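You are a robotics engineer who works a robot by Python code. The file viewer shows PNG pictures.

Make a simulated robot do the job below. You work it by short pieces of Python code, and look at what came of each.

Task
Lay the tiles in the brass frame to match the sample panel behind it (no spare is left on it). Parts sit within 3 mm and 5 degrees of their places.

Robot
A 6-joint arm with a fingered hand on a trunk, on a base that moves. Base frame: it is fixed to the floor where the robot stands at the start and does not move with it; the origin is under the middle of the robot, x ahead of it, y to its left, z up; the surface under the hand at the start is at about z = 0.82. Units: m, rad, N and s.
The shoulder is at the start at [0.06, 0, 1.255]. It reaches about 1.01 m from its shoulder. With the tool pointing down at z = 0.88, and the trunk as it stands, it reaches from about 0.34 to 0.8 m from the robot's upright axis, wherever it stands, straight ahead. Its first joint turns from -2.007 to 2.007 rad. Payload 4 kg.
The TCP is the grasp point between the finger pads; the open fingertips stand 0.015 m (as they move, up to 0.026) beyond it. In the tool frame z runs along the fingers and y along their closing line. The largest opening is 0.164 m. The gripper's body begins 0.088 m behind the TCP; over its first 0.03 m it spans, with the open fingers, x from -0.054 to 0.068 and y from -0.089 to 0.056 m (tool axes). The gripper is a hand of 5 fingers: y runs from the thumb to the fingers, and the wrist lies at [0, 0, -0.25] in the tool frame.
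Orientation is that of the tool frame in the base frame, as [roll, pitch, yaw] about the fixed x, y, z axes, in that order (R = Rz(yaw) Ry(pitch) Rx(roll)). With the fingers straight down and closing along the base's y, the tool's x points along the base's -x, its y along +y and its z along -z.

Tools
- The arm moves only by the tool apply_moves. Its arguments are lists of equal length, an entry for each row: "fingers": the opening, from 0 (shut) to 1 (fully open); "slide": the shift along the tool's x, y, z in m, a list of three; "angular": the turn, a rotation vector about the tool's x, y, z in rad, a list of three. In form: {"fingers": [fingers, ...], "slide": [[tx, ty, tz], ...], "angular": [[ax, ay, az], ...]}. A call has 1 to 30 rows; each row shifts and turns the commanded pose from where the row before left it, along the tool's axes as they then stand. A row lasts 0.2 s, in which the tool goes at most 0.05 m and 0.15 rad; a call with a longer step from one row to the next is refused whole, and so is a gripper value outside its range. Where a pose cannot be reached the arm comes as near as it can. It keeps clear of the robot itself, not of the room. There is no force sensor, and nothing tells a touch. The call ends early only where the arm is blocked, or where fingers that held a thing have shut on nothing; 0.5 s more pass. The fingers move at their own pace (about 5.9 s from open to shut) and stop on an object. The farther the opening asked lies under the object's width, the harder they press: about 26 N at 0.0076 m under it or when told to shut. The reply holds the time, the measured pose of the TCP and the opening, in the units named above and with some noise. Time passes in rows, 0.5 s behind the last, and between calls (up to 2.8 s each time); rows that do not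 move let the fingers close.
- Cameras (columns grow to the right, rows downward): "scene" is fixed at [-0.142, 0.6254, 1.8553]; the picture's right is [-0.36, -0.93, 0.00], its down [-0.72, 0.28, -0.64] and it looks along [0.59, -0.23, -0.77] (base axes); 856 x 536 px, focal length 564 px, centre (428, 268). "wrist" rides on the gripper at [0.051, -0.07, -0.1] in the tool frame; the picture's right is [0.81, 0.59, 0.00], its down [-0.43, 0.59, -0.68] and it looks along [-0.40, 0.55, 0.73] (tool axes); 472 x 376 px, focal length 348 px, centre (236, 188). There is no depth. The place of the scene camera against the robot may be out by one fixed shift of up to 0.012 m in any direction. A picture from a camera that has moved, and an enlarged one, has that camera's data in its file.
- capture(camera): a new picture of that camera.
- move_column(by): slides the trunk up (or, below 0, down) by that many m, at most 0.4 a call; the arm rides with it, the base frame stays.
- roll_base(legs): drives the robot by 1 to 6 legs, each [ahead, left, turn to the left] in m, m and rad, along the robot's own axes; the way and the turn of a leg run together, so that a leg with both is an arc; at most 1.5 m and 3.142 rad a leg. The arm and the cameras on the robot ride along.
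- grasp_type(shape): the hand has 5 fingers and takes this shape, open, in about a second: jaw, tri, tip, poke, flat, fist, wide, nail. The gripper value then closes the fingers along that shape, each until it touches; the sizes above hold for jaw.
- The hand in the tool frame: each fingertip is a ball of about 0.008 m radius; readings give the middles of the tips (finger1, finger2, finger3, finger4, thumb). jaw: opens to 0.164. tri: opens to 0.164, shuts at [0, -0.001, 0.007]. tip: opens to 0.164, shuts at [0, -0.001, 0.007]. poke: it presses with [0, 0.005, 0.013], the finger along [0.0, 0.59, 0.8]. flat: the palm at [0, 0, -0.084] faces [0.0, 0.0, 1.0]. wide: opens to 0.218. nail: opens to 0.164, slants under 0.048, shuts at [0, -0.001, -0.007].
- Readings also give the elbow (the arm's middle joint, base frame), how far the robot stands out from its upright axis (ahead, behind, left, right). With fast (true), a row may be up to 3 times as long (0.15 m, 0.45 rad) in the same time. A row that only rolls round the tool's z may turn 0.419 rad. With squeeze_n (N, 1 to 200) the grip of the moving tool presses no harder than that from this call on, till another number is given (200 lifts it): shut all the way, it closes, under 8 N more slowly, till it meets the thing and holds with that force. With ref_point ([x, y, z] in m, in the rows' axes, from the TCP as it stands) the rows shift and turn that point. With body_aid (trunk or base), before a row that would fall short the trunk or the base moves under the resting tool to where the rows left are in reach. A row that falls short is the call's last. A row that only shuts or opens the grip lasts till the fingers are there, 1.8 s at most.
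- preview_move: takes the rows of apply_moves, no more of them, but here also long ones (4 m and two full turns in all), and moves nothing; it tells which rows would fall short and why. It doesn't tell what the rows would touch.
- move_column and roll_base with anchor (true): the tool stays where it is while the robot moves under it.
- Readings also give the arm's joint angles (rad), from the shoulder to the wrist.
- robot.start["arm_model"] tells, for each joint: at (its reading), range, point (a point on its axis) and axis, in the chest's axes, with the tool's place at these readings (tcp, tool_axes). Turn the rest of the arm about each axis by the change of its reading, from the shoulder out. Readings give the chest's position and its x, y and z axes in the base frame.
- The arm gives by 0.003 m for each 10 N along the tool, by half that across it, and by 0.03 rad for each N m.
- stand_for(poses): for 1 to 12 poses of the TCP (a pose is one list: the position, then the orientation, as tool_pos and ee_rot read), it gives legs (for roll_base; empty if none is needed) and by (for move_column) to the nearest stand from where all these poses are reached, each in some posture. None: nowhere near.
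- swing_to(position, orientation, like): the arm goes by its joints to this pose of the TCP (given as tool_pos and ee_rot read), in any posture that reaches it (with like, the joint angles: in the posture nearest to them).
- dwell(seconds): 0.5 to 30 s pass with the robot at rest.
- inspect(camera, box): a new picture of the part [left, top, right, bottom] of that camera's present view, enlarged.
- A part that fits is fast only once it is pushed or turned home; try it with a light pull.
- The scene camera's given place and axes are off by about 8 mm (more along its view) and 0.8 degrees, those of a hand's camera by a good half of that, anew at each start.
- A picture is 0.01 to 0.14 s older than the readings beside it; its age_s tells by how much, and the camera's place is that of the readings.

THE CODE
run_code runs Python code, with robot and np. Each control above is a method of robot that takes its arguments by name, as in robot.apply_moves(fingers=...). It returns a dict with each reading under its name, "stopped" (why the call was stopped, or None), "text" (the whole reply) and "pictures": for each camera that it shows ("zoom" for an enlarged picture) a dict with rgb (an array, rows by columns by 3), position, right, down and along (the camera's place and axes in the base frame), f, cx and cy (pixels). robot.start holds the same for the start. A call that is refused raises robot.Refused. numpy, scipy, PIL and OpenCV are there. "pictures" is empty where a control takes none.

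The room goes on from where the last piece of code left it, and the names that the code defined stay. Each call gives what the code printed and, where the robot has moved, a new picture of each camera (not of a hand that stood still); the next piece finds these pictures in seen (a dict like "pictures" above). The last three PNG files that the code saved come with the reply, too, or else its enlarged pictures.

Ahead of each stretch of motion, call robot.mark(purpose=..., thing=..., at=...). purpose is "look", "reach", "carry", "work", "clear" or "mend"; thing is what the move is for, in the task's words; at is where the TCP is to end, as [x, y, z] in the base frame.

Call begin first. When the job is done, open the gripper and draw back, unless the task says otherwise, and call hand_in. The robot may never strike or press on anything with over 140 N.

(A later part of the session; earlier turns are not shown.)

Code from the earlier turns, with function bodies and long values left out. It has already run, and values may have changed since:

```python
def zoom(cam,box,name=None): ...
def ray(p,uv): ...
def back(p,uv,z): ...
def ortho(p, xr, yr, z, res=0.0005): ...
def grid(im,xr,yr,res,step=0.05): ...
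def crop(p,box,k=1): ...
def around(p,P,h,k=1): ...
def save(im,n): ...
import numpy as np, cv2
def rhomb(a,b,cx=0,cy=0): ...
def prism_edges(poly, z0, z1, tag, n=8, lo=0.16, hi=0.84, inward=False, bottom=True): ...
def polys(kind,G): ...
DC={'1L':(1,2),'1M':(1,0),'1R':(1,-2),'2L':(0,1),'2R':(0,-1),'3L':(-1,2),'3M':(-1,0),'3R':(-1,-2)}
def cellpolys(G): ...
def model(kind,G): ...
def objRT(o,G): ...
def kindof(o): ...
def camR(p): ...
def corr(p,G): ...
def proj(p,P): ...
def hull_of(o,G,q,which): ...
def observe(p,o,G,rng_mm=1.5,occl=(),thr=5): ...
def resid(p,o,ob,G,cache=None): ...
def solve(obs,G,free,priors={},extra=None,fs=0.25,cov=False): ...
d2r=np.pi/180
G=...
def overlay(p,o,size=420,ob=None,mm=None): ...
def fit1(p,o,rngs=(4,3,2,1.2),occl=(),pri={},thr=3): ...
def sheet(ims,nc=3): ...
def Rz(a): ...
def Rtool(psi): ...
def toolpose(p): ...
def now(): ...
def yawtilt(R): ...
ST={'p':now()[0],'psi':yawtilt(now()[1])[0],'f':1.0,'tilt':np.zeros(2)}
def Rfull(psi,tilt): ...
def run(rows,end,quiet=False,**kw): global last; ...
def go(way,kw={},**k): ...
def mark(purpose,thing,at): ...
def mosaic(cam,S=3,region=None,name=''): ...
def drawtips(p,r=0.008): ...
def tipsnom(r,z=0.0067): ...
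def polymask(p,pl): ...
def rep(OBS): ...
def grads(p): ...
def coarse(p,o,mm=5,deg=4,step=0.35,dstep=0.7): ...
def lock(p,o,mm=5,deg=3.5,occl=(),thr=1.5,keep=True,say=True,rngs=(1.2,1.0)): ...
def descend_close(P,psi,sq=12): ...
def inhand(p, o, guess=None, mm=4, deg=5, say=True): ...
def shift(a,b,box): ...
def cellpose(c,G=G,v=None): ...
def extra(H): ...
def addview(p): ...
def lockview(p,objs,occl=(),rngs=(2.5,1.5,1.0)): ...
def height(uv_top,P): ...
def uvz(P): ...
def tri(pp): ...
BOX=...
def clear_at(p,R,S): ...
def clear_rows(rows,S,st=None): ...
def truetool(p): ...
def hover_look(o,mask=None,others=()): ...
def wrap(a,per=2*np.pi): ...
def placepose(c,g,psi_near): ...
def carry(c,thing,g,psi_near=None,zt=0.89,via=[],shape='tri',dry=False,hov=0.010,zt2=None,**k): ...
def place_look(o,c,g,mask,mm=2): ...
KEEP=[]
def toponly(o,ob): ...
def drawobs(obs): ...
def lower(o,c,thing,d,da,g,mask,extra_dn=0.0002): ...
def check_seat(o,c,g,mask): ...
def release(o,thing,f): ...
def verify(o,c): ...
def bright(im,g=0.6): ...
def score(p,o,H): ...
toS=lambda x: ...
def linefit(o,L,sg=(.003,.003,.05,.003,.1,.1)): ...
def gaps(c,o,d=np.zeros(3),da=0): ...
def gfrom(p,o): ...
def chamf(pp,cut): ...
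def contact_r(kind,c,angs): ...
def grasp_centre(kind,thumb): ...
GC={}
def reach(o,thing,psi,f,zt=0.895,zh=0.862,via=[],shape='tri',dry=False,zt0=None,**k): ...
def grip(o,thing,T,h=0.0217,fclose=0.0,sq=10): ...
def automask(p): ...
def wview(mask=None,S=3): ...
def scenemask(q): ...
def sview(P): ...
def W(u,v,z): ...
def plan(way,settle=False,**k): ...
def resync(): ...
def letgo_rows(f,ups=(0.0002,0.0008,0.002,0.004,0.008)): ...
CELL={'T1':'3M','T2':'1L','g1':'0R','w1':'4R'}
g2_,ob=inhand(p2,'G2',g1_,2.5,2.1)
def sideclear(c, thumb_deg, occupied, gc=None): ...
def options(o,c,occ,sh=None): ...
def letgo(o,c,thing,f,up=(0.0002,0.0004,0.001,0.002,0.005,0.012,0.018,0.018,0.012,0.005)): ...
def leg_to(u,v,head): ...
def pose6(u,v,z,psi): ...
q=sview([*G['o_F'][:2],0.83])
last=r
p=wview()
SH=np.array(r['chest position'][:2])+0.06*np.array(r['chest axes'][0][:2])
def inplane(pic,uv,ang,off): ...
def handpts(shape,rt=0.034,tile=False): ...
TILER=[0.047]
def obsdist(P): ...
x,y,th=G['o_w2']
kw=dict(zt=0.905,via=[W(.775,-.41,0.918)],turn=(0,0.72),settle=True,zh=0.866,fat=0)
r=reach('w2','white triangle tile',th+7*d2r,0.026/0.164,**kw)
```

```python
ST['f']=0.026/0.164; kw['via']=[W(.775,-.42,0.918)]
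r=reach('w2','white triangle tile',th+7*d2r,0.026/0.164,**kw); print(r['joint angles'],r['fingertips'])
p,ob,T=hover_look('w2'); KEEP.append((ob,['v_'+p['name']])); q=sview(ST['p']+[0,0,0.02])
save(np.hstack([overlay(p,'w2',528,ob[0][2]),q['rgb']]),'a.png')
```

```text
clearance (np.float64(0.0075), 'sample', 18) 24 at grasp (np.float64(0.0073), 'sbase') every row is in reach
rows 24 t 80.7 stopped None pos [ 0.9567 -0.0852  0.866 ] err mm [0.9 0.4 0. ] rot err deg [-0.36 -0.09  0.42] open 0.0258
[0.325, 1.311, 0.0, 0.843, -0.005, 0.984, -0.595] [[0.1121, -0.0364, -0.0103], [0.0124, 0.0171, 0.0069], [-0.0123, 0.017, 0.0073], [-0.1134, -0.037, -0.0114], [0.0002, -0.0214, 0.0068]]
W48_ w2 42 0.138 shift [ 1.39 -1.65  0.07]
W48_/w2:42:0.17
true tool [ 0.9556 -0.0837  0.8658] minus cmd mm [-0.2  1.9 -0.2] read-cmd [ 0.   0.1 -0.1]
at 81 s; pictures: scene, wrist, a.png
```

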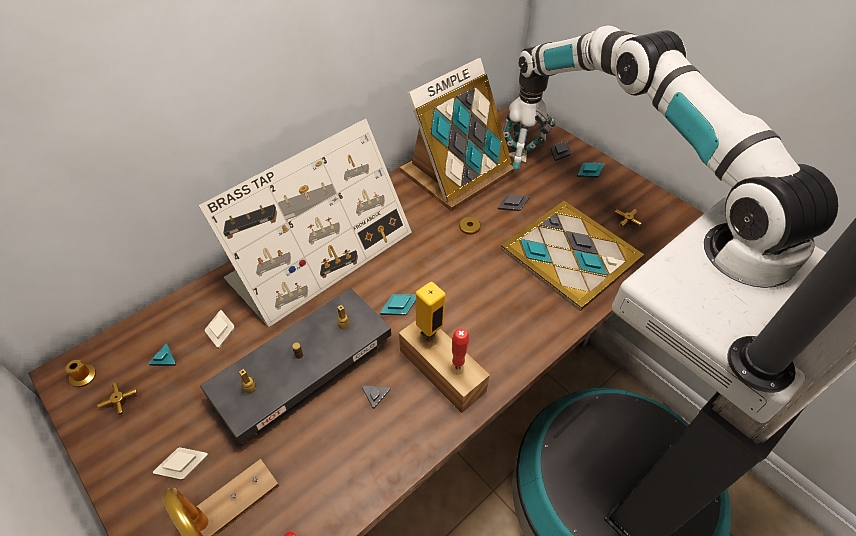

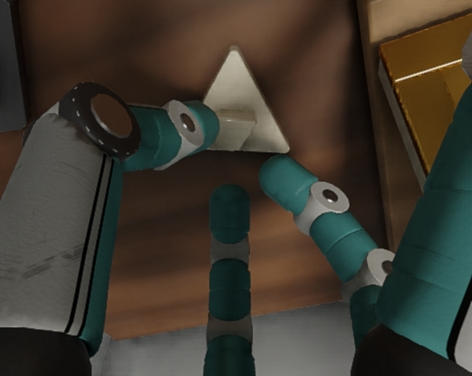

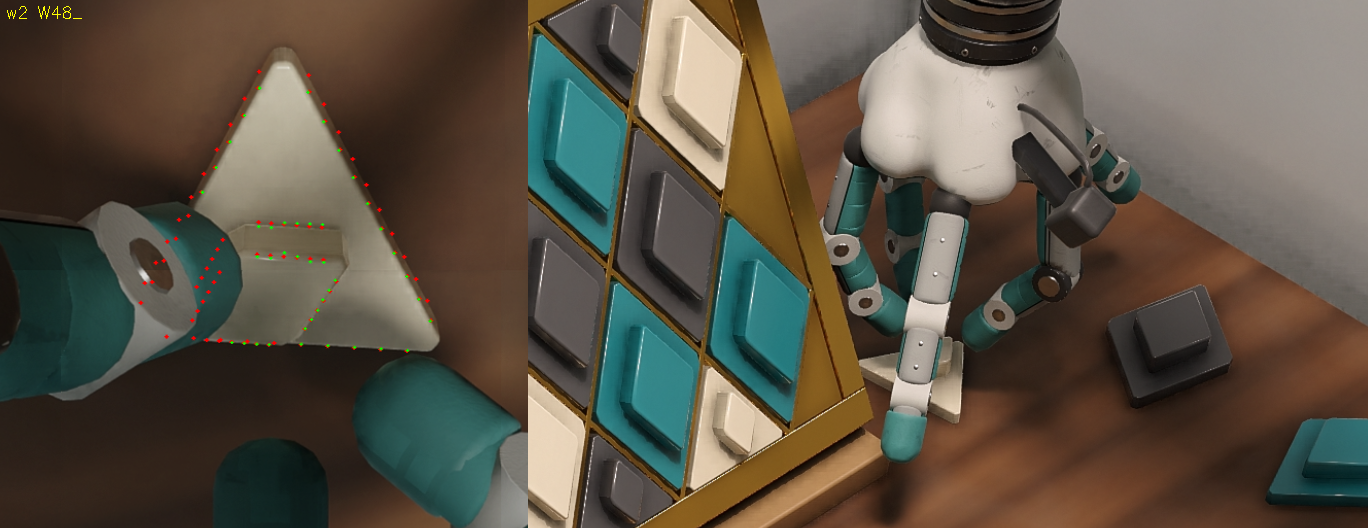

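```python
g0=grip('w2','white triangle tile',ST['p']+0.85*(T-ST['p']),h=0.0218,fclose=0.0125/0.164,sq=8)
p=wview(); g1_,ob=inhand(p,'w2',g0,3,5.6); q=sview(ST['p']+[0,0,0.02])
for i in (1,2,4): print((g1_[0].T@(np.array(last['fingertips'][i])-g1_[1])*1e3).round(1))
save(np.hstack([bright(overlay(p,'w2h',528,ob),0.8),q['rgb']]),'a.png')
```

```text
rows 5 t 82.7 stopped None pos [ 0.956  -0.0885  0.8426] err mm [ 0.3 -2.9  0.4] rot err deg [-0.31 -0.16  0.37] open 0.0177
tips r [107.7  15.3  15.9 110.2  14.8] z [-1.6  6.3  6.3 -3.5  5.9] [0.9556, -0.0863, 0.8425]
in hand w2 23 0.104 T mm [-0.1   0.15 21.68] rot [ 0.14  0.3  -4.7 ] world [ 0.9562 -0.0886 -1.0209  0.821   0.0021 -0.0008]
[-11.   10.6  15.3]
[ 7.9 13.6 15.4]
[  1.4 -14.8  15.8]
at 83 s; pictures: scene, wrist, a.png
```

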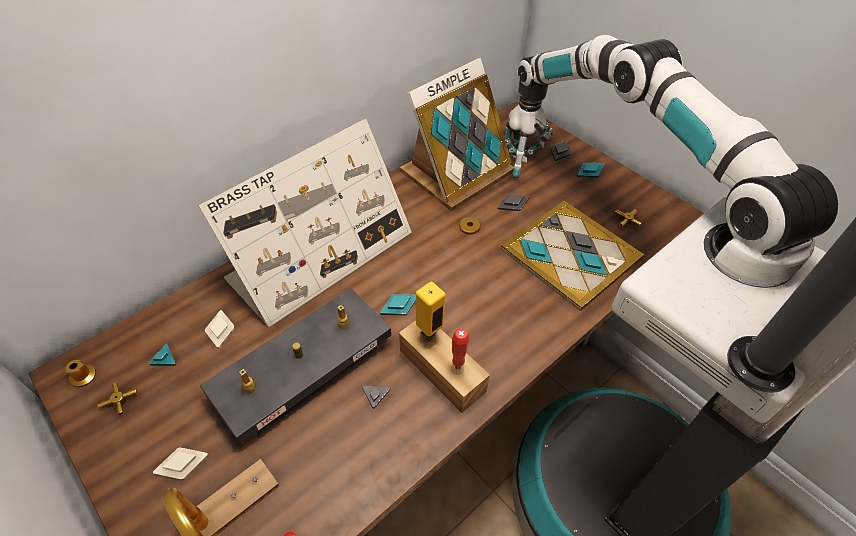

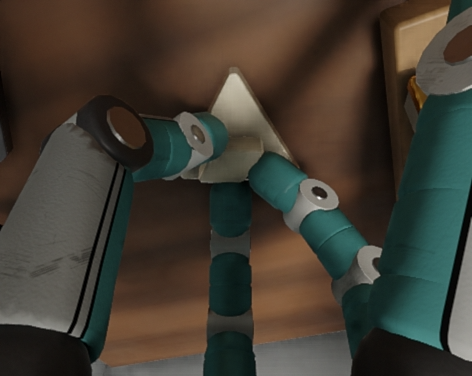

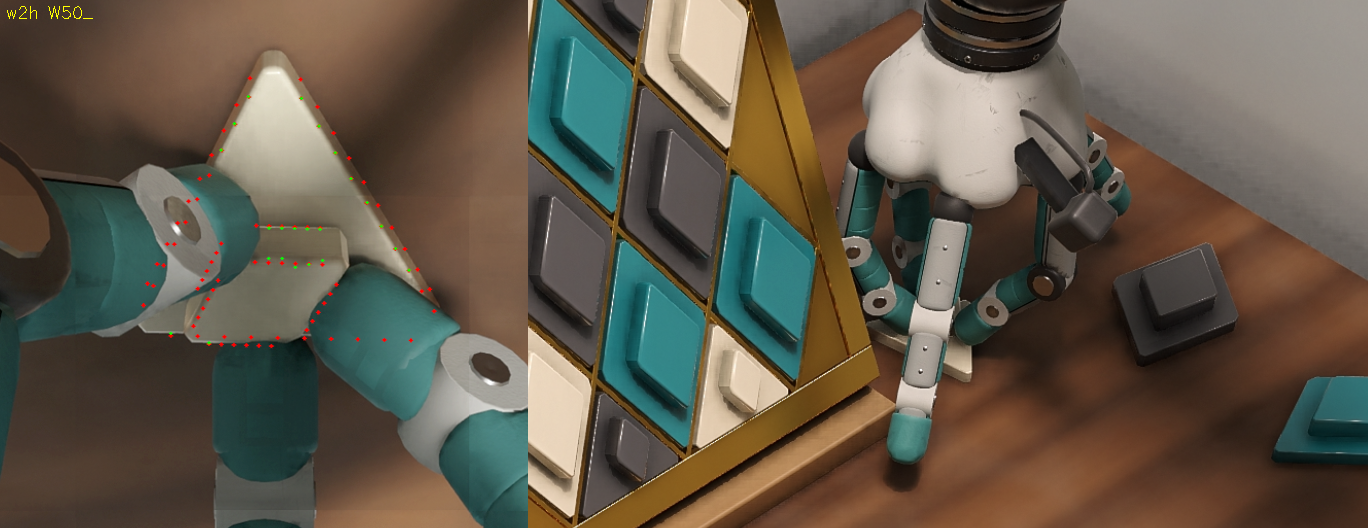

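```python
def carry(c,thing,g,psi_near=None,zt=0.89,via=[],shape='tri',dry=False,hov=0.010,zt2=None,rt=0.03,**k):
    P,psi=placepose(c,g,ST['psi'] if psi_near is None else psi_near); p0=ST['p']
    rows,end=plan([[p0[0],p0[1],zt]]*bool(zt>p0[2]+0.004)+via+[[P[0],P[1],zt2 or zt],P+[0,0,hov]],psi=psi,**{'turn':(0.08,0.92),'rad':0.03,'acc':0.009,'tilt':(0,0),'settle':True,**k})
    pl=polys('D' if c in DC else 'T',G)[0]; pl=np.vstack([pl,(pl+np.roll(pl,1,0))/2]); tp=np.c_[np.c_[pl,np.full(len(pl),0.002)]@g[0].T+g[1],np.full(len(pl),0.002)]
    cl=clear_rows(rows,np.vstack([handpts(shape,rt),tp])); print('clearance',cl,len(rows['slide']),'psi',psi/d2r,robot.preview_move(**{k:v[:30] for k,v in rows.items()})['text'].split('\n')[0])
    if dry: return
    assert cl[0]>0.003
    mark('carry',thing,P); return run(rows,end)
r=carry('0L','white triangle tile',g1_,zt=0.875,zt2=0.895,via=[W(.74,-.405,0.895)],turn=(0.2,0.95),rt=0.016,wmax=0.145); print(r['fingertips'])
d,da,g2_=place_look('w2','0L',g1_,None); print(last['tool_pos'],ST['p'])
save(bright(drawobs(KEEP[-1][0])[:850],0.8),'b.png')
```

```text
clearance (np.float64(0.0073), 'sbase', 0) 22 psi -154.2753387584012 every row is in reach
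rows 22 t 88.1 stopped None pos [0.6466 0.0287 0.8628] err mm [-1.3 -2.1 -0.4] rot err deg [-0.13 -0.1   0.17] open 0.0167
[[0.09, -0.029, 0.0036], [0.0099, 0.0116, 0.0063], [-0.0092, 0.013, 0.0063], [-0.0899, -0.0289, 0.0042], [-0.0004, -0.0148, 0.0059]]
in hand w2 21 0.095 T mm [ 1.    1.01 21.93] rot [ 0.34  0.35 -4.4 ] world [ 0.648   0.0282 -2.7665  0.8408  0.0087  0.007 ]
W52_/F:44:0.09
W52_/F:42:0.04 W52_/T2p:34:0.24 W52_/g1p:16:0.04 W52_/G2p:28:0.26
wrist only d [-1.93  1.34 -9.48] -0.47
S53_ w2h 16 0.099 shift [-2.5  -0.01  0.33  0.14 -0.04  0.23]
W52_/w2h:22:0.17 S53_/w2h:16:0.28
both d [-1.4   0.63 -8.68] -0.78 tilt [1.15 0.37] tool-cmd [ 0.5 -1.  -0.3]
[0.6486, 0.029, 0.8624] [0.6479 0.0308 0.8631]
at 88 s; pictures: scene, wrist, a.png, b.png
```

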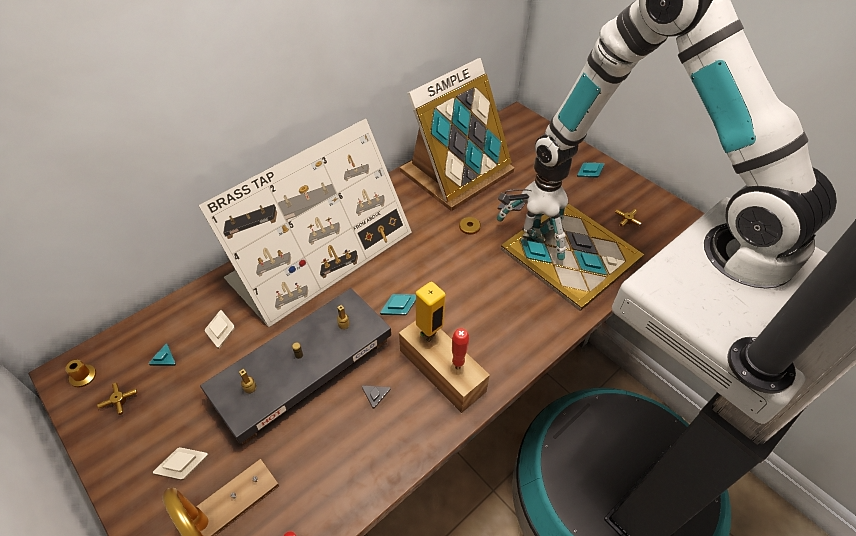

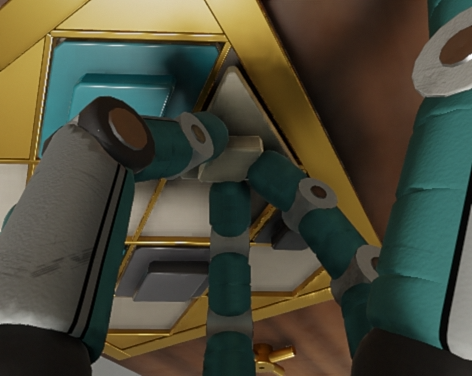

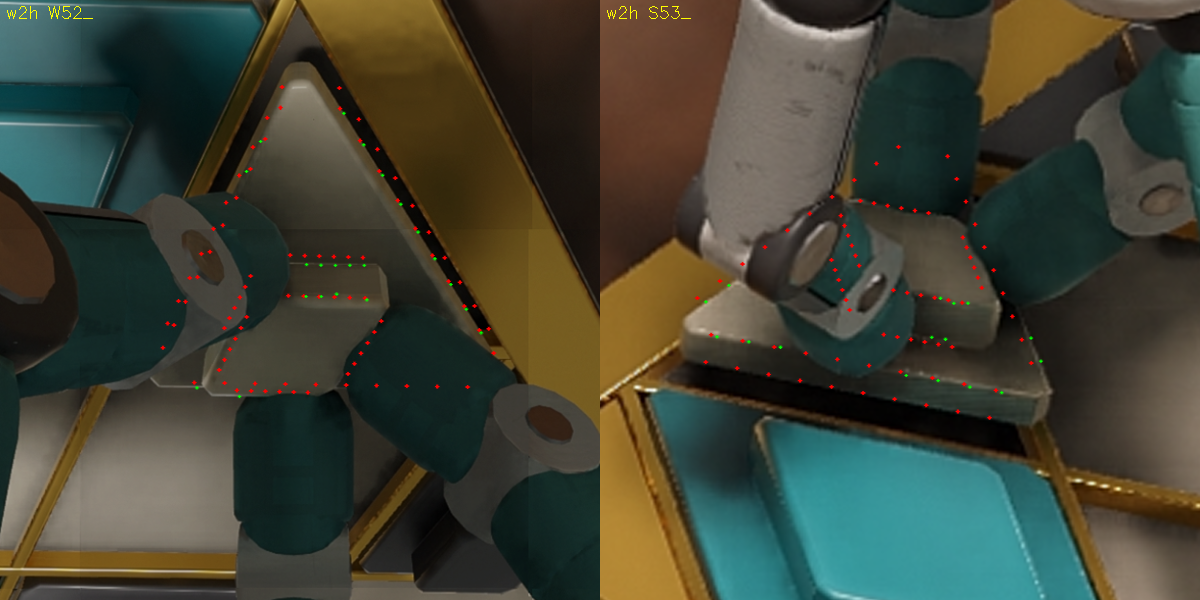

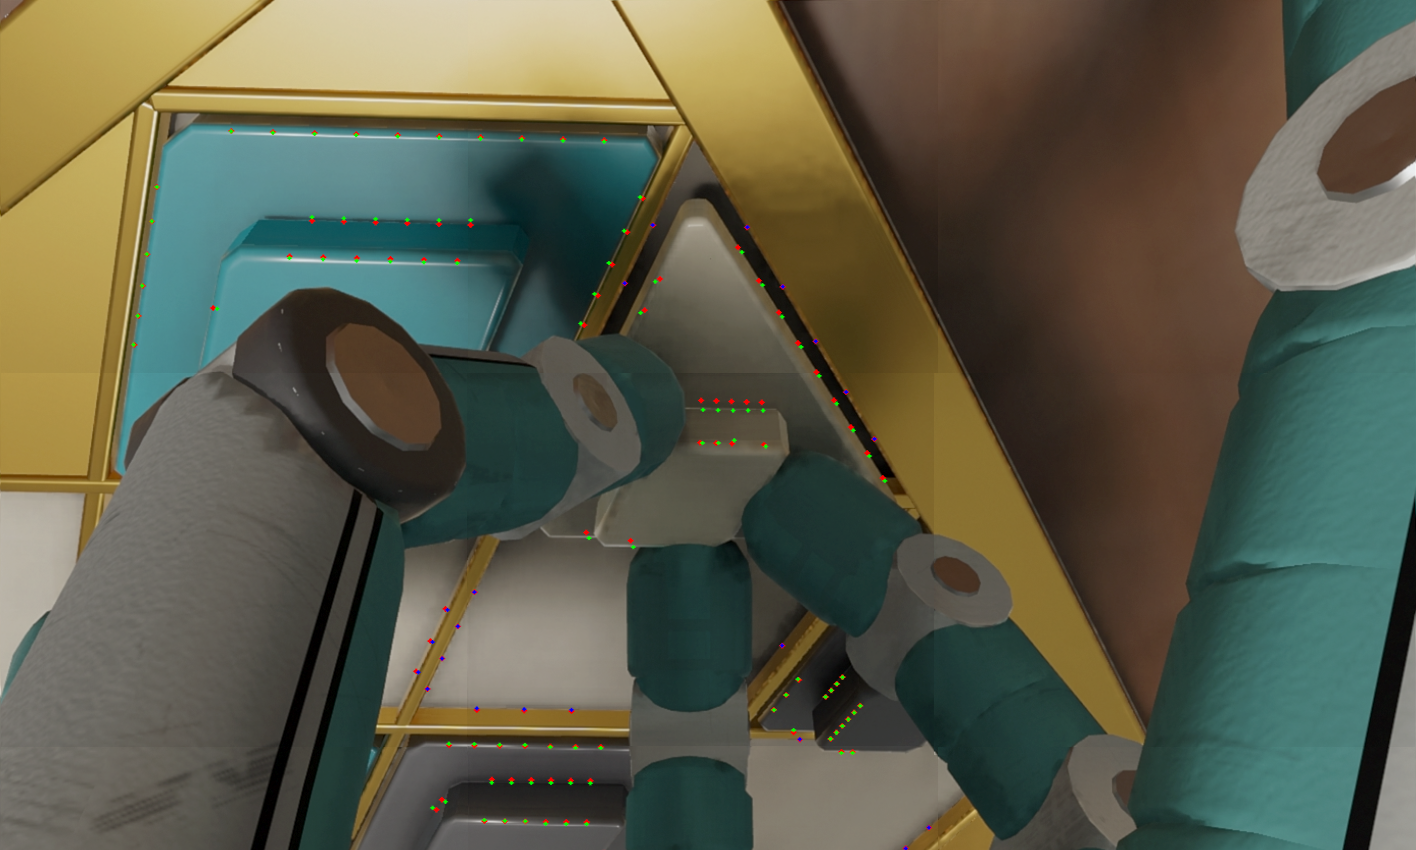

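```python
def ov2pix(q,o,x0=600,size=600):
    R,T=objRT(o,G); qq=corr(q,G); hh=qq['f']*{'D':.062,'T':.045}[kindof(o)]/((T-qq['position'])@qq['along']); u,v=proj(qq,T+[0,0,0.005]); kk=size/(2*hh)
    return lambda x:(np.array(x,float)-[x0+size/2,size/2])/kk+[u,v]
ob_,keys_=KEEP.pop(); p=ob_[-2][0]; q=ob_[-1][0]; toS=ov2pix(q,'w2h')
L=[(p,0,1,0,[(712,205),(800,346),(885,480)]),(p,0,2,0,[(681,207),(620,335)]),(p,0,0,1,[(552,537),(590,537)]),(p,1,0,1,[(606,546),(632,546)]),(p,1,2,0,[(700,409),(775,409)]),
   (q,0,2,0,toS([(690,362),(860,394),(1030,425)])),(q,0,1,1,toS([(686,319),(735,285)])),(q,0,0,1,toS([(1018,308),(1050,390)])),(q,1,0,1,toS([(965,224),(1000,297)])),(q,1,1,1,toS([(862,202),(950,214)]))]
linefit('w2h',L); P,th=cellpose('0L'); v=G['o_w2h']; d=P-v[[0,1,3]]; da=wrap(th-v[2]); print(d*1e3,da/d2r,v[4:]/d2r); g2_=gfrom(p,'w2h'); print(g2_[1]*1e3)
save(bright(np.hstack([overlay(a,'w2h',600) for a in (p,q)]),0.8),'a.png')
```

```text
res mm [ 0.34  0.   -0.15  0.14  0.28 -0.18 -0.25 -0.05 -0.15 -0.17  0.12  0.03  0.02 -0.14  0.03 -0.44  0.01 -0.28 -0.15  0.77  0.12  0.58] sd [ 0.1699  0.1504  6.765   0.2789 17.6449 15.3493]
[-0.4723  1.9056 -8.4431] -1.404504254087554 [1.4436 0.6321]
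[-0.5538  0.8758 22.9669]
at 88 s; pictures: a.png
```

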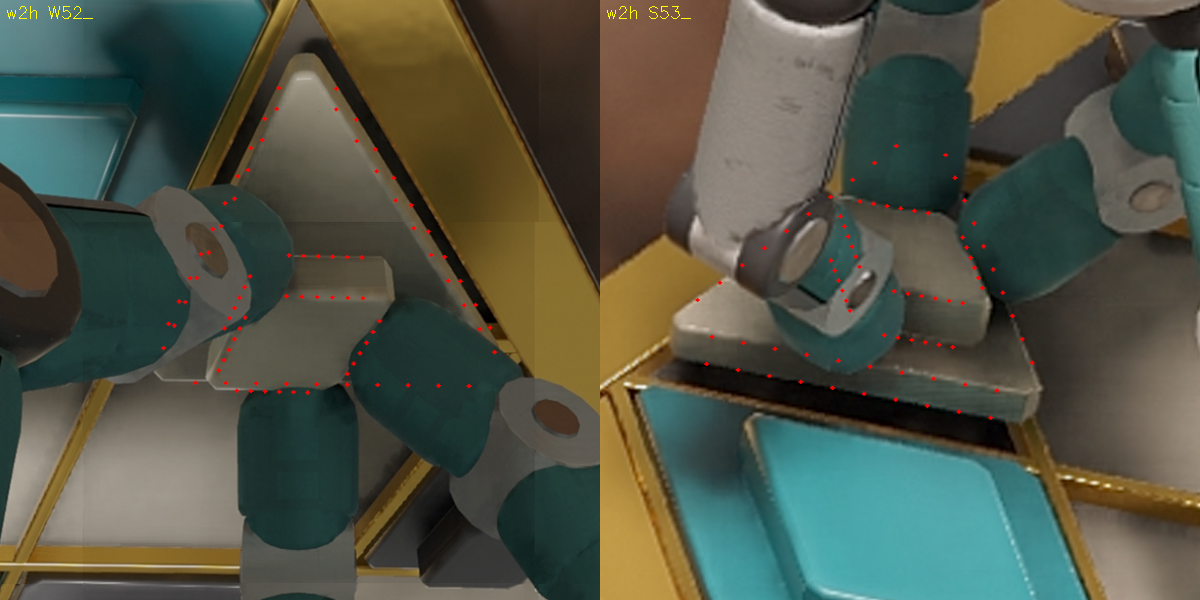

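```python
e=lower('w2','0L','white triangle tile',np.array([-0.0005,0.0016,-0.0085]),-1.1*d2r,g2_,None,extra_dn=0.0); print(last['fingertips'])
occ=list(CELL.values())+['0L']
for c in ('3R','1M'): options('T4',c,occ,SH)
options('G1','2L',occ,SH)
for o in ('T4','G1','T3','g2','W1','W2'):
    x,y,th=G['o_'+o]; print(o,[(round(((th/d2r+k)+270)%360-270),)+tuple(map(str,min(clear_at(np.array([x,y,z])+Rz(th+k*d2r)@[0,-0.003,0],Rtool(th+k*d2r),handpts('jaw',0.036 if o[0].isupper() else 0.026)) for z in (.842,.87,.9)))) for k in (0,180)])
```

```text
rows 3 t 89.1 stopped None pos [0.6474 0.0308 0.8555] err mm [-0.  -1.6  0.9] rot err deg [-0.24 -0.05 -0.15] open 0.0164
[0.6485, 0.0316, 0.8553]
W54_/F:43:0.03 W54_/T1p:2:0.35 W54_/T2p:23:0.10 W54_/g1p:16:0.10 W54_/G2p:32:0.32
by hand pose: tile - cell [-0.29 -0.39  0.31] -0.02
seen: tile - cell [ 1.4  -1.34 -0.28] 0.21 tilt [2.97 0.38]
[[0.09, -0.029, 0.0036], [0.0099, 0.0116, 0.0063], [-0.0092, 0.013, 0.0063], [-0.0899, -0.0289, 0.0042], [-0.0004, -0.0148, 0.0059]]
T4 thumb -122.6 psi -112 J7 9 clear 0.0245 wallR -> 3R [(-12, [29.6, 34.9, 39.7, 44.9]), (-192, [31.6, 36.0, 40.2, 44.8])]
T4 thumb 0 psi 10 J7 -114 clear 0.0095 wallR -> 3R [(-249, [13.1, 19.0, 24.3, 29.9]), (-69, [13.1, 19.0, 24.3, 29.9])]
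T4 thumb -122.6 psi -112 J7 9 clear 0.0245 wallR -> 1M [(-12, [9.3, 7.6, 7.1, 7.7]), (-192, [29.6, 34.9, 39.7, 44.8])]
T4 thumb 0 psi 10 J7 -114 clear 0.0095 wallR -> 1M [(-249, [13.1, 19.0, 24.3, 29.9]), (-69, [13.1, 19.0, 24.3, 29.9])]
G1 thumb -90 psi -84 J7 8 clear 0.0062 washer -> 2L [(21, [-1.3, 3.8, 9.2, 15.2]), (-159, [-1.3, 3.8, 9.2, 15.2])]
G1 thumb 90 psi 96 J7 -173 clear 0.0115 sbase -> 2L [(-159, [-1.3, 3.8, 9.2, 15.2]), (21, [-1.3, 3.8, 9.2, 15.2])]
G1 thumb -57.4 psi -52 J7 -24 clear 0.026 sbase -> 2L [(54, [-2.2, -1.0, 1.9, 5.6]), (-126, [0.4, 2.5, 5.7, 10.6])]
G1 thumb 122.6 psi -232 J7 154 clear 0.009 washer -> 2L [(-126, [0.4, 2.5, 5.7, 10.6]), (54, [-2.2, -1.0, 1.9, 5.6])]
G1 thumb -122.6 psi -117 J7 39 clear 0.0204 washer -> 2L [(-12, [-2.2, -1.0, 1.9, 5.6]), (-192, [5.7, 7.0, 9.6, 13.8])]
T4 [(-80, '0.0369', 'G3'), (-260, '0.0156', 'wallR')]
G1 [(-84, '0.0314', 'sbase'), (-264, '0.0243', 'sbase')]
T3 [(-260, '0.0078', 'slab'), (-80, '-0.0003', 'slab')]
g2 [(-205, '0.0123', 'slab'), (-25, '0.0108', 'slab')]
W1 [(-11, '0.0116', 'card'), (-191, '0.0069', 'card')]
W2 [(-269, '0.0253', 'slab'), (-89, '0.0258', 'holder')]
at 89 s; pictures: scene, wrist, a.png
```

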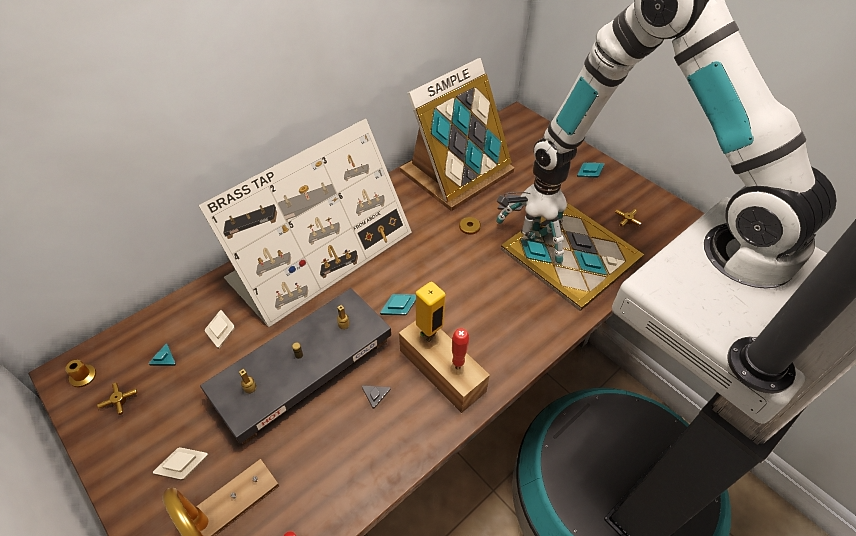

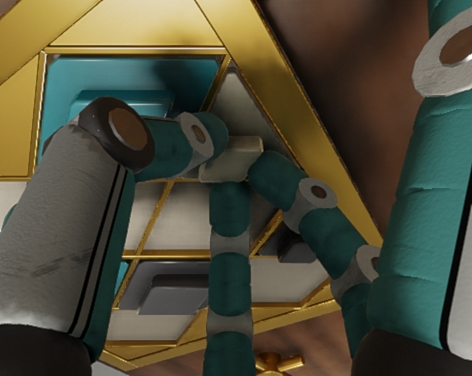

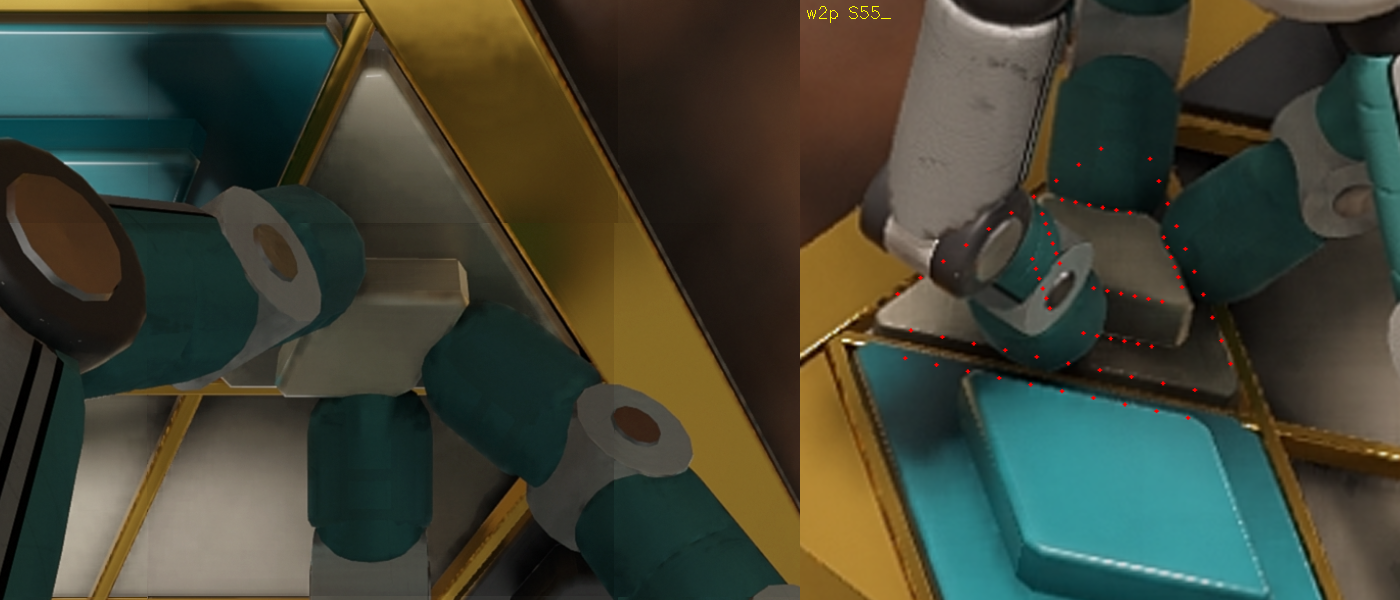

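```python
r=letgo('w2','0L','white triangle tile',0.023/0.164,(0,0.002,0.007,0.014,0.016,0.010,0.004)); resync()
im1=verify('w2','0L')
x,y,th=G['o_T4']; GC['T4']=np.array([0,-0.002])
mark('reach','teal diamond tile',[x,y,0.843])
r=robot.grasp_type(shape='jaw'); ST['f']=0.052/0.164
r=reach('T4','teal diamond tile',th,0.052/0.164,shape='jaw',zt=0.905,zh=0.866,settle=True,n=17,fat=0,turn=(0,0.9)); print(r['fingertips'])
def automask(p):
    q=corr({**p,'name':''},G); T,R=p['tool']; m=np.zeros(p['rgb'].shape[:2],np.uint8); an=np.linspace(0,6.283,20); ft=np.array(p['read']['fingertips'])
    for i in range(5):
        r=np.hypot(*ft[i,:2]); e=ft[i,:2]/r; z=ft[i,2]
        nodes=np.array([(r,z,0.0098),(r+0.007,z-0.007,0.0105),(.022+.81*r,-0.010,0.0115),(0.041+0.61*r,-0.040,0.013)])
        for a,b in zip(nodes[:-1],nodes[1:]):
            for t in np.linspace(0,1,6):
                rr,zz,rad=a+(b-a)*t; P=T+R@[*(e*rr),zz]; d=P-q['position']; d/=np.linalg.norm(d)
                e1=np.cross(d,[0,0,1]); e1/=np.linalg.norm(e1); e2=np.cross(d,e1)
                cv2.fillPoly(m,[proj(q,P+rad*(np.outer(np.cos(an),e1)+np.outer(np.sin(an),e2))).astype(np.int32)],1)
    A=np.array([(0,280),(60,230),(130,165),(190,165),(300,235),(360,350),(315,485),(300,1000),(270,1128),(0,1128)],float); B=np.array([(0,620),(110,400),(290,270),(350,272),(425,335),(468,440),(410,560),(350,1000),(290,1128),(0,1128)],float)
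    l=A+(B-A)*(0.0299-np.hypot(*ft[4,:2]))/0.0157; rr=A+(B-A)*(0.0299-np.hypot(*ft[0,:2]))/0.0157; rr[:,0]=np.where(rr[:,0]>1,1345-rr[:,0],1416)
    p['mask']=(m>0)|polymask(p,[l,rr]); return p
p,ob,T=hover_look('T4'); KEEP.append((ob,['v_'+p['name']]))
save(np.hstack([overlay(p,'T4',600,ob[0][2]),verify('w2','0L')]),'a.png')
```

```text
rows 7 t 91.5 stopped None pos [0.6455 0.0292 0.9081] err mm [-1.9 -3.2  0.4] rot err deg [-0.19  0.02 -0.09] open 0.0235
laid w2 0L [-0.44 -0.09] 0.05 0.14
clearance (np.float64(0.0407), 'wallR', 15) 19 at grasp (np.float64(0.0374), 'G3') every row is in reach
rows 19 t 97.2 stopped None pos [ 0.8298 -0.2403  0.8667] err mm [0.7 0.1 0.7] rot err deg [-0.03 -0.31 -0.13] open 0.0527
[[0.0311, -0.0097, 0.0063], [0.0198, 0.0267, 0.0055], [-0.02, 0.0288, 0.006], [-0.0315, -0.0097, 0.0059], [-0.0005, -0.034, 0.0071]]
W57_ T4 49 0.109 shift [ 1.45 -2.49  0.05]
W57_/T4:49:0.16
true tool [ 0.8286 -0.2382  0.8665] minus cmd mm [-0.5  2.2  0.5] read-cmd [0.9 2.  1.2]
laid w2 0L [-0.6   0.01] -0.04 0.05
at 97 s; pictures: scene, wrist, a.png
```

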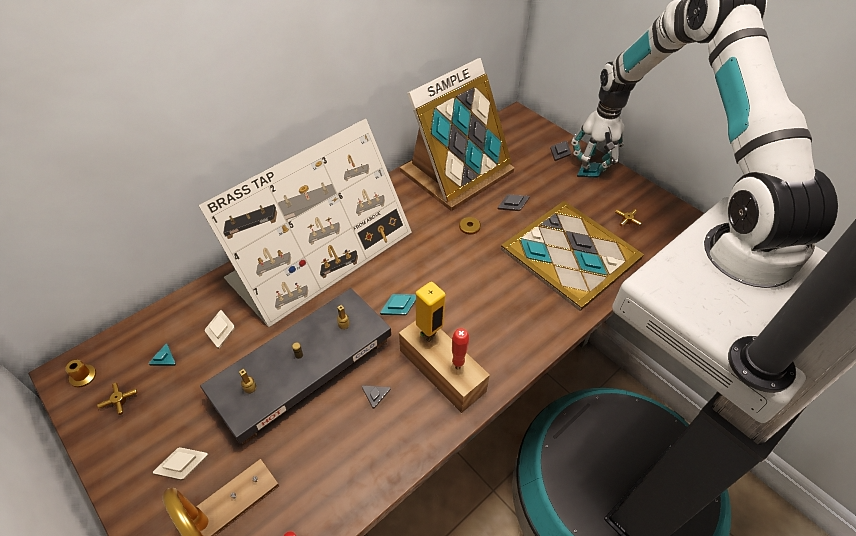

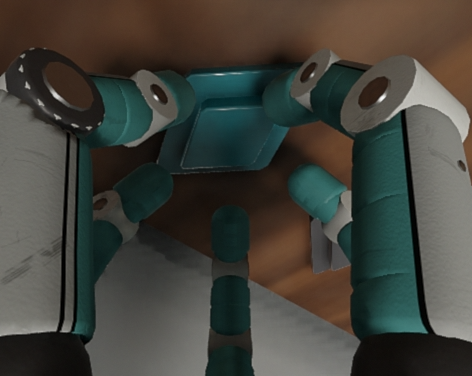

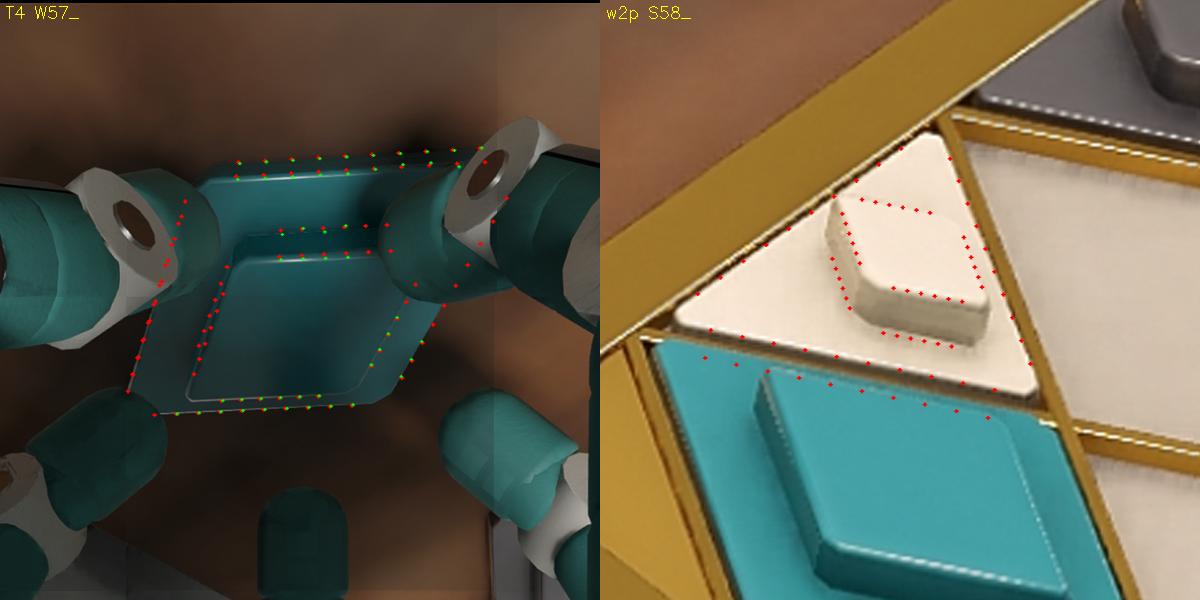

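```python
g0=grip('T4','teal diamond tile',ST['p']+(T-ST['p'])*[.8,.8,.7],h=0.0226,fclose=0.027/0.164,sq=9)
p=wview(); g1_,ob=inhand(p,'T4',g0,3,3.5); q=sview(ST['p'])
for i in range(5): print((g1_[0].T@(np.array(last['fingertips'][i])-g1_[1])*1e3).round(1))
save(np.hstack([bright(overlay(p,'T4h',600,ob),0.8),overlay(q,'T4h',600)]),'a.png')
```

```text
rows 5 t 99.3 stopped None pos [ 0.8296 -0.2424  0.8453] err mm [ 0.5 -2.   2.2] rot err deg [ 0.01 -0.32 -0.04] open 0.0382
tips r [25.1 24.3 24.4 25.5 22.1] z [4.3 5.  4.4 5.5 4.9] [0.8302, -0.2413, 0.8428]
in hand T4 24 0.103 T mm [-0.13  1.74 22.56] rot [ 0.34 -0.03  0.06] world [ 0.8315 -0.2423 -1.39    0.8228  0.0114 -0.0014]
[-23.6 -10.3  18.3]
[-13.9  18.4  17.5]
[13.9 18.4 18. ]
[ 23.6 -11.   17.1]
[ -0.2 -23.7  17.8]
at 99 s; pictures: scene, wrist, a.png
```

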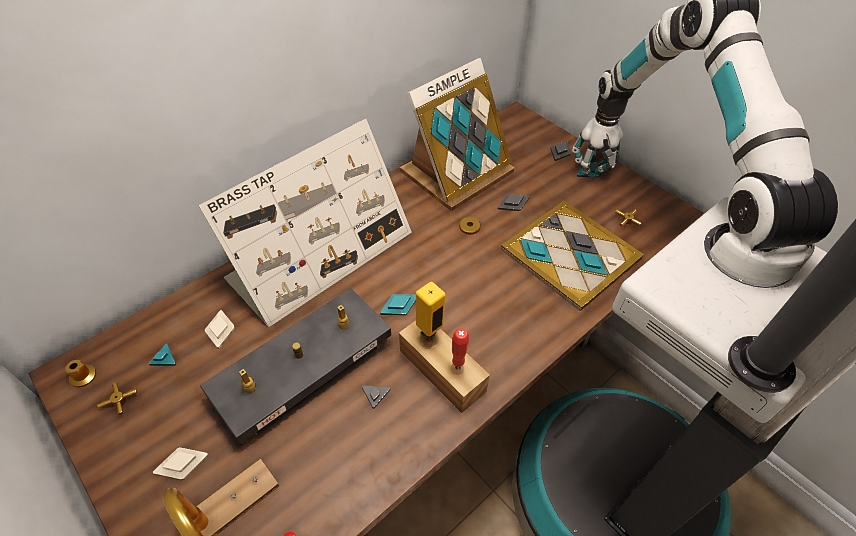

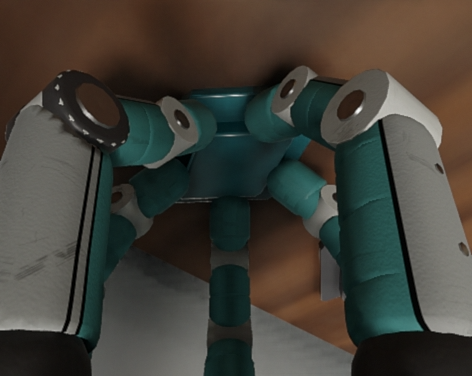

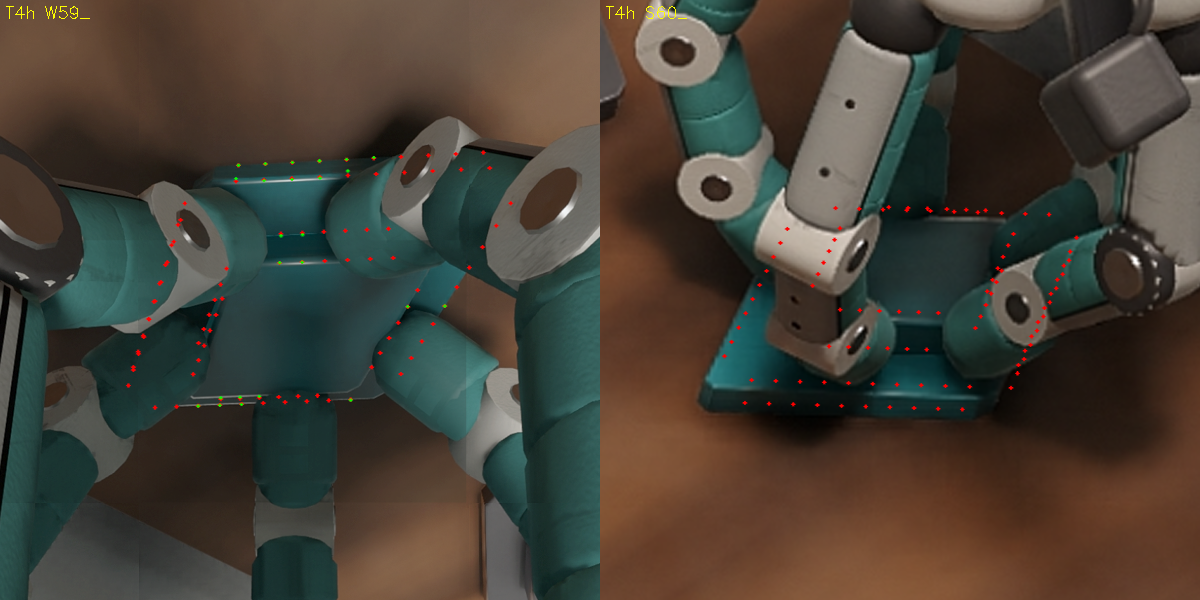

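```python
mark('carry','teal diamond tile',placepose('3R',g1_,-159*d2r)[0])
r=run(*letgo_rows(ST['f'],(0.0005,0.001,0.001,0.001,0.0015,0.0015,0.0015))); ft=np.array(r['fingertips']); print('tips r',(np.hypot(ft[:,0],ft[:,1])*1e3).round(1),ft[:,2]*1e3)
p2=wview(); g2_,ob=inhand(p2,'T4',g1_,2,2.1); save(bright(np.hstack([p['rgb'][200:750,380:1080],p2['rgb'][200:750,380:1080]])),'a.png')
```

```text
rows 7 t 101.1 stopped None pos [ 0.83   -0.2414  0.8514] err mm [ 0.8 -1.   0.3] rot err deg [ 0.05 -0.28 -0.04] open 0.0389
tips r [24.7 24.2 24.4 24.4 22.2] [4.4 4.8 4.4 5.  3.7]
in hand T4 22 0.124 T mm [-0.02  2.1  22.18] rot [ 0.95 -0.31  0.36] world [ 0.8321 -0.241  -1.3848  0.8292  0.0216 -0.0055]
at 101 s; pictures: scene, wrist, a.png
```

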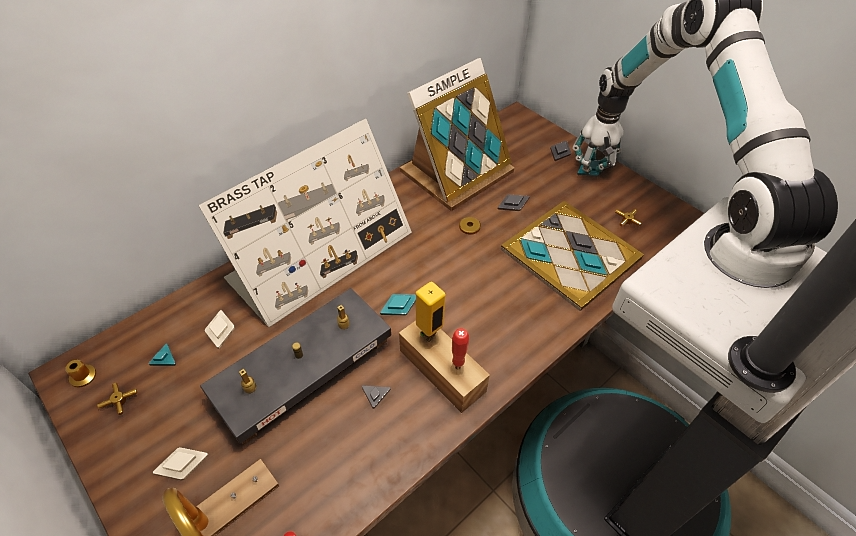

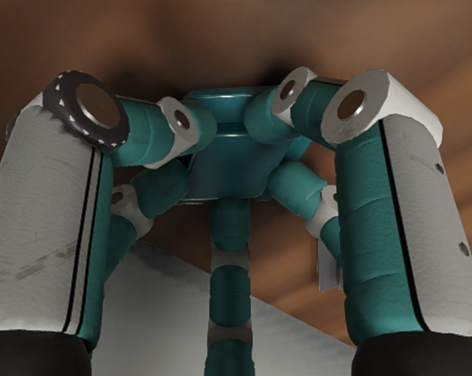

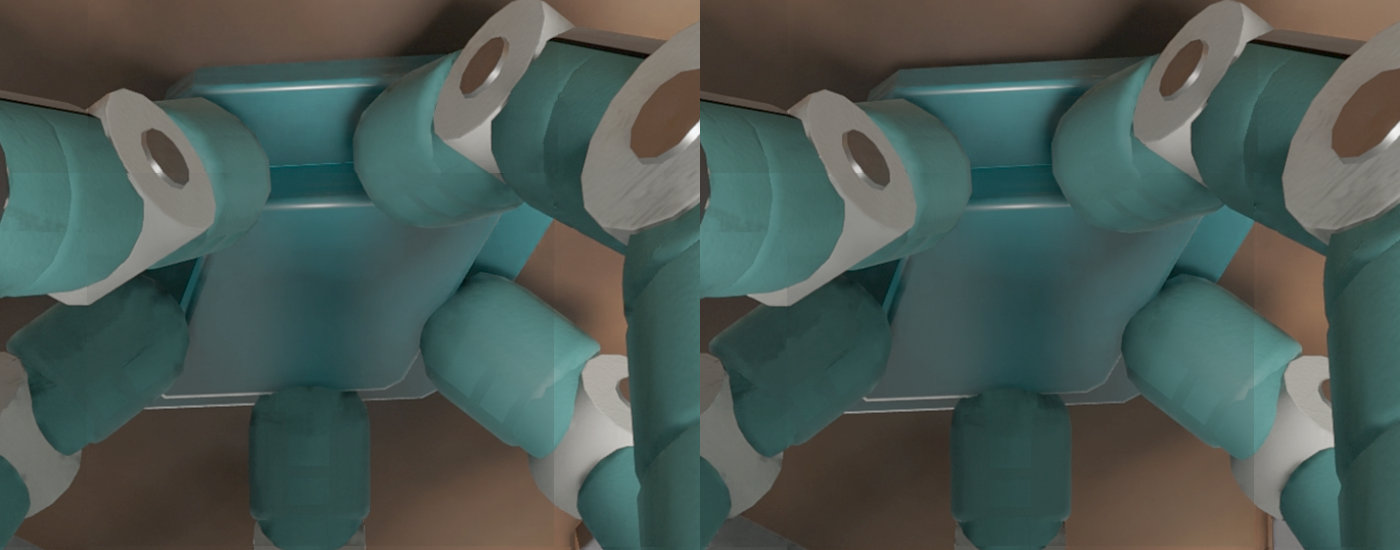

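```python
r=carry('3R','teal diamond tile',g2_,psi_near=-159*d2r,zt=0.897,shape='jaw',rt=0.025); print(r['fingertips'],r['joint angles'])
d,da,g3_=place_look('T4','3R',g2_,None,mm=1.5); print(last['tool_pos'],ST['p'])
save(bright(drawobs(KEEP[-1][0])[:850],0.8),'b.png')
```

```text
clearance (np.float64(0.0247), 'cross', 8) 19 psi -159.33537593915585 every row is in reach
rows 19 t 105.4 stopped None pos [ 0.5533 -0.1181  0.8638] err mm [ 1.4 -1.8  0.2] rot err deg [-0.28 -0.    0.05] open 0.0382
[[0.0219, -0.0087, 0.0039], [0.0142, 0.0183, 0.0054], [-0.014, 0.02, 0.0044], [-0.0216, -0.0091, 0.0043], [0.0001, -0.0192, 0.0026]] [0.386, 0.635, 0.0, 2.435, -0.026, 0.07, 1.208]
in hand T4 11 0.09 T mm [-0.05  2.7  21.97] rot [ 1.22 -0.48 -1.74] world [ 0.5542 -0.1207 -2.8105  0.8418  0.0258 -0.0099]
W62_/F:16:1.04
W62_/F:17:0.26 W62_/T1p:21:0.30 W62_/G2p:23:0.54
wrist only d [ -1.57   1.09 -11.04] 1.98
S63_ T4h 28 0.408 shift [ 0.76  0.07  2.53 -0.3   1.   -0.49]
W62_/T4h:12:0.26 S63_/T4h:23:0.59
both d [ -2.3    1.24 -10.96] 1.57 tilt [ 1.69 -0.91] tool-cmd [ 1.4 -0.4  0.8]
[0.5525, -0.1156, 0.8656] [ 0.5519 -0.1163  0.8636]
at 108 s; pictures: scene, wrist, a.png, b.png
```

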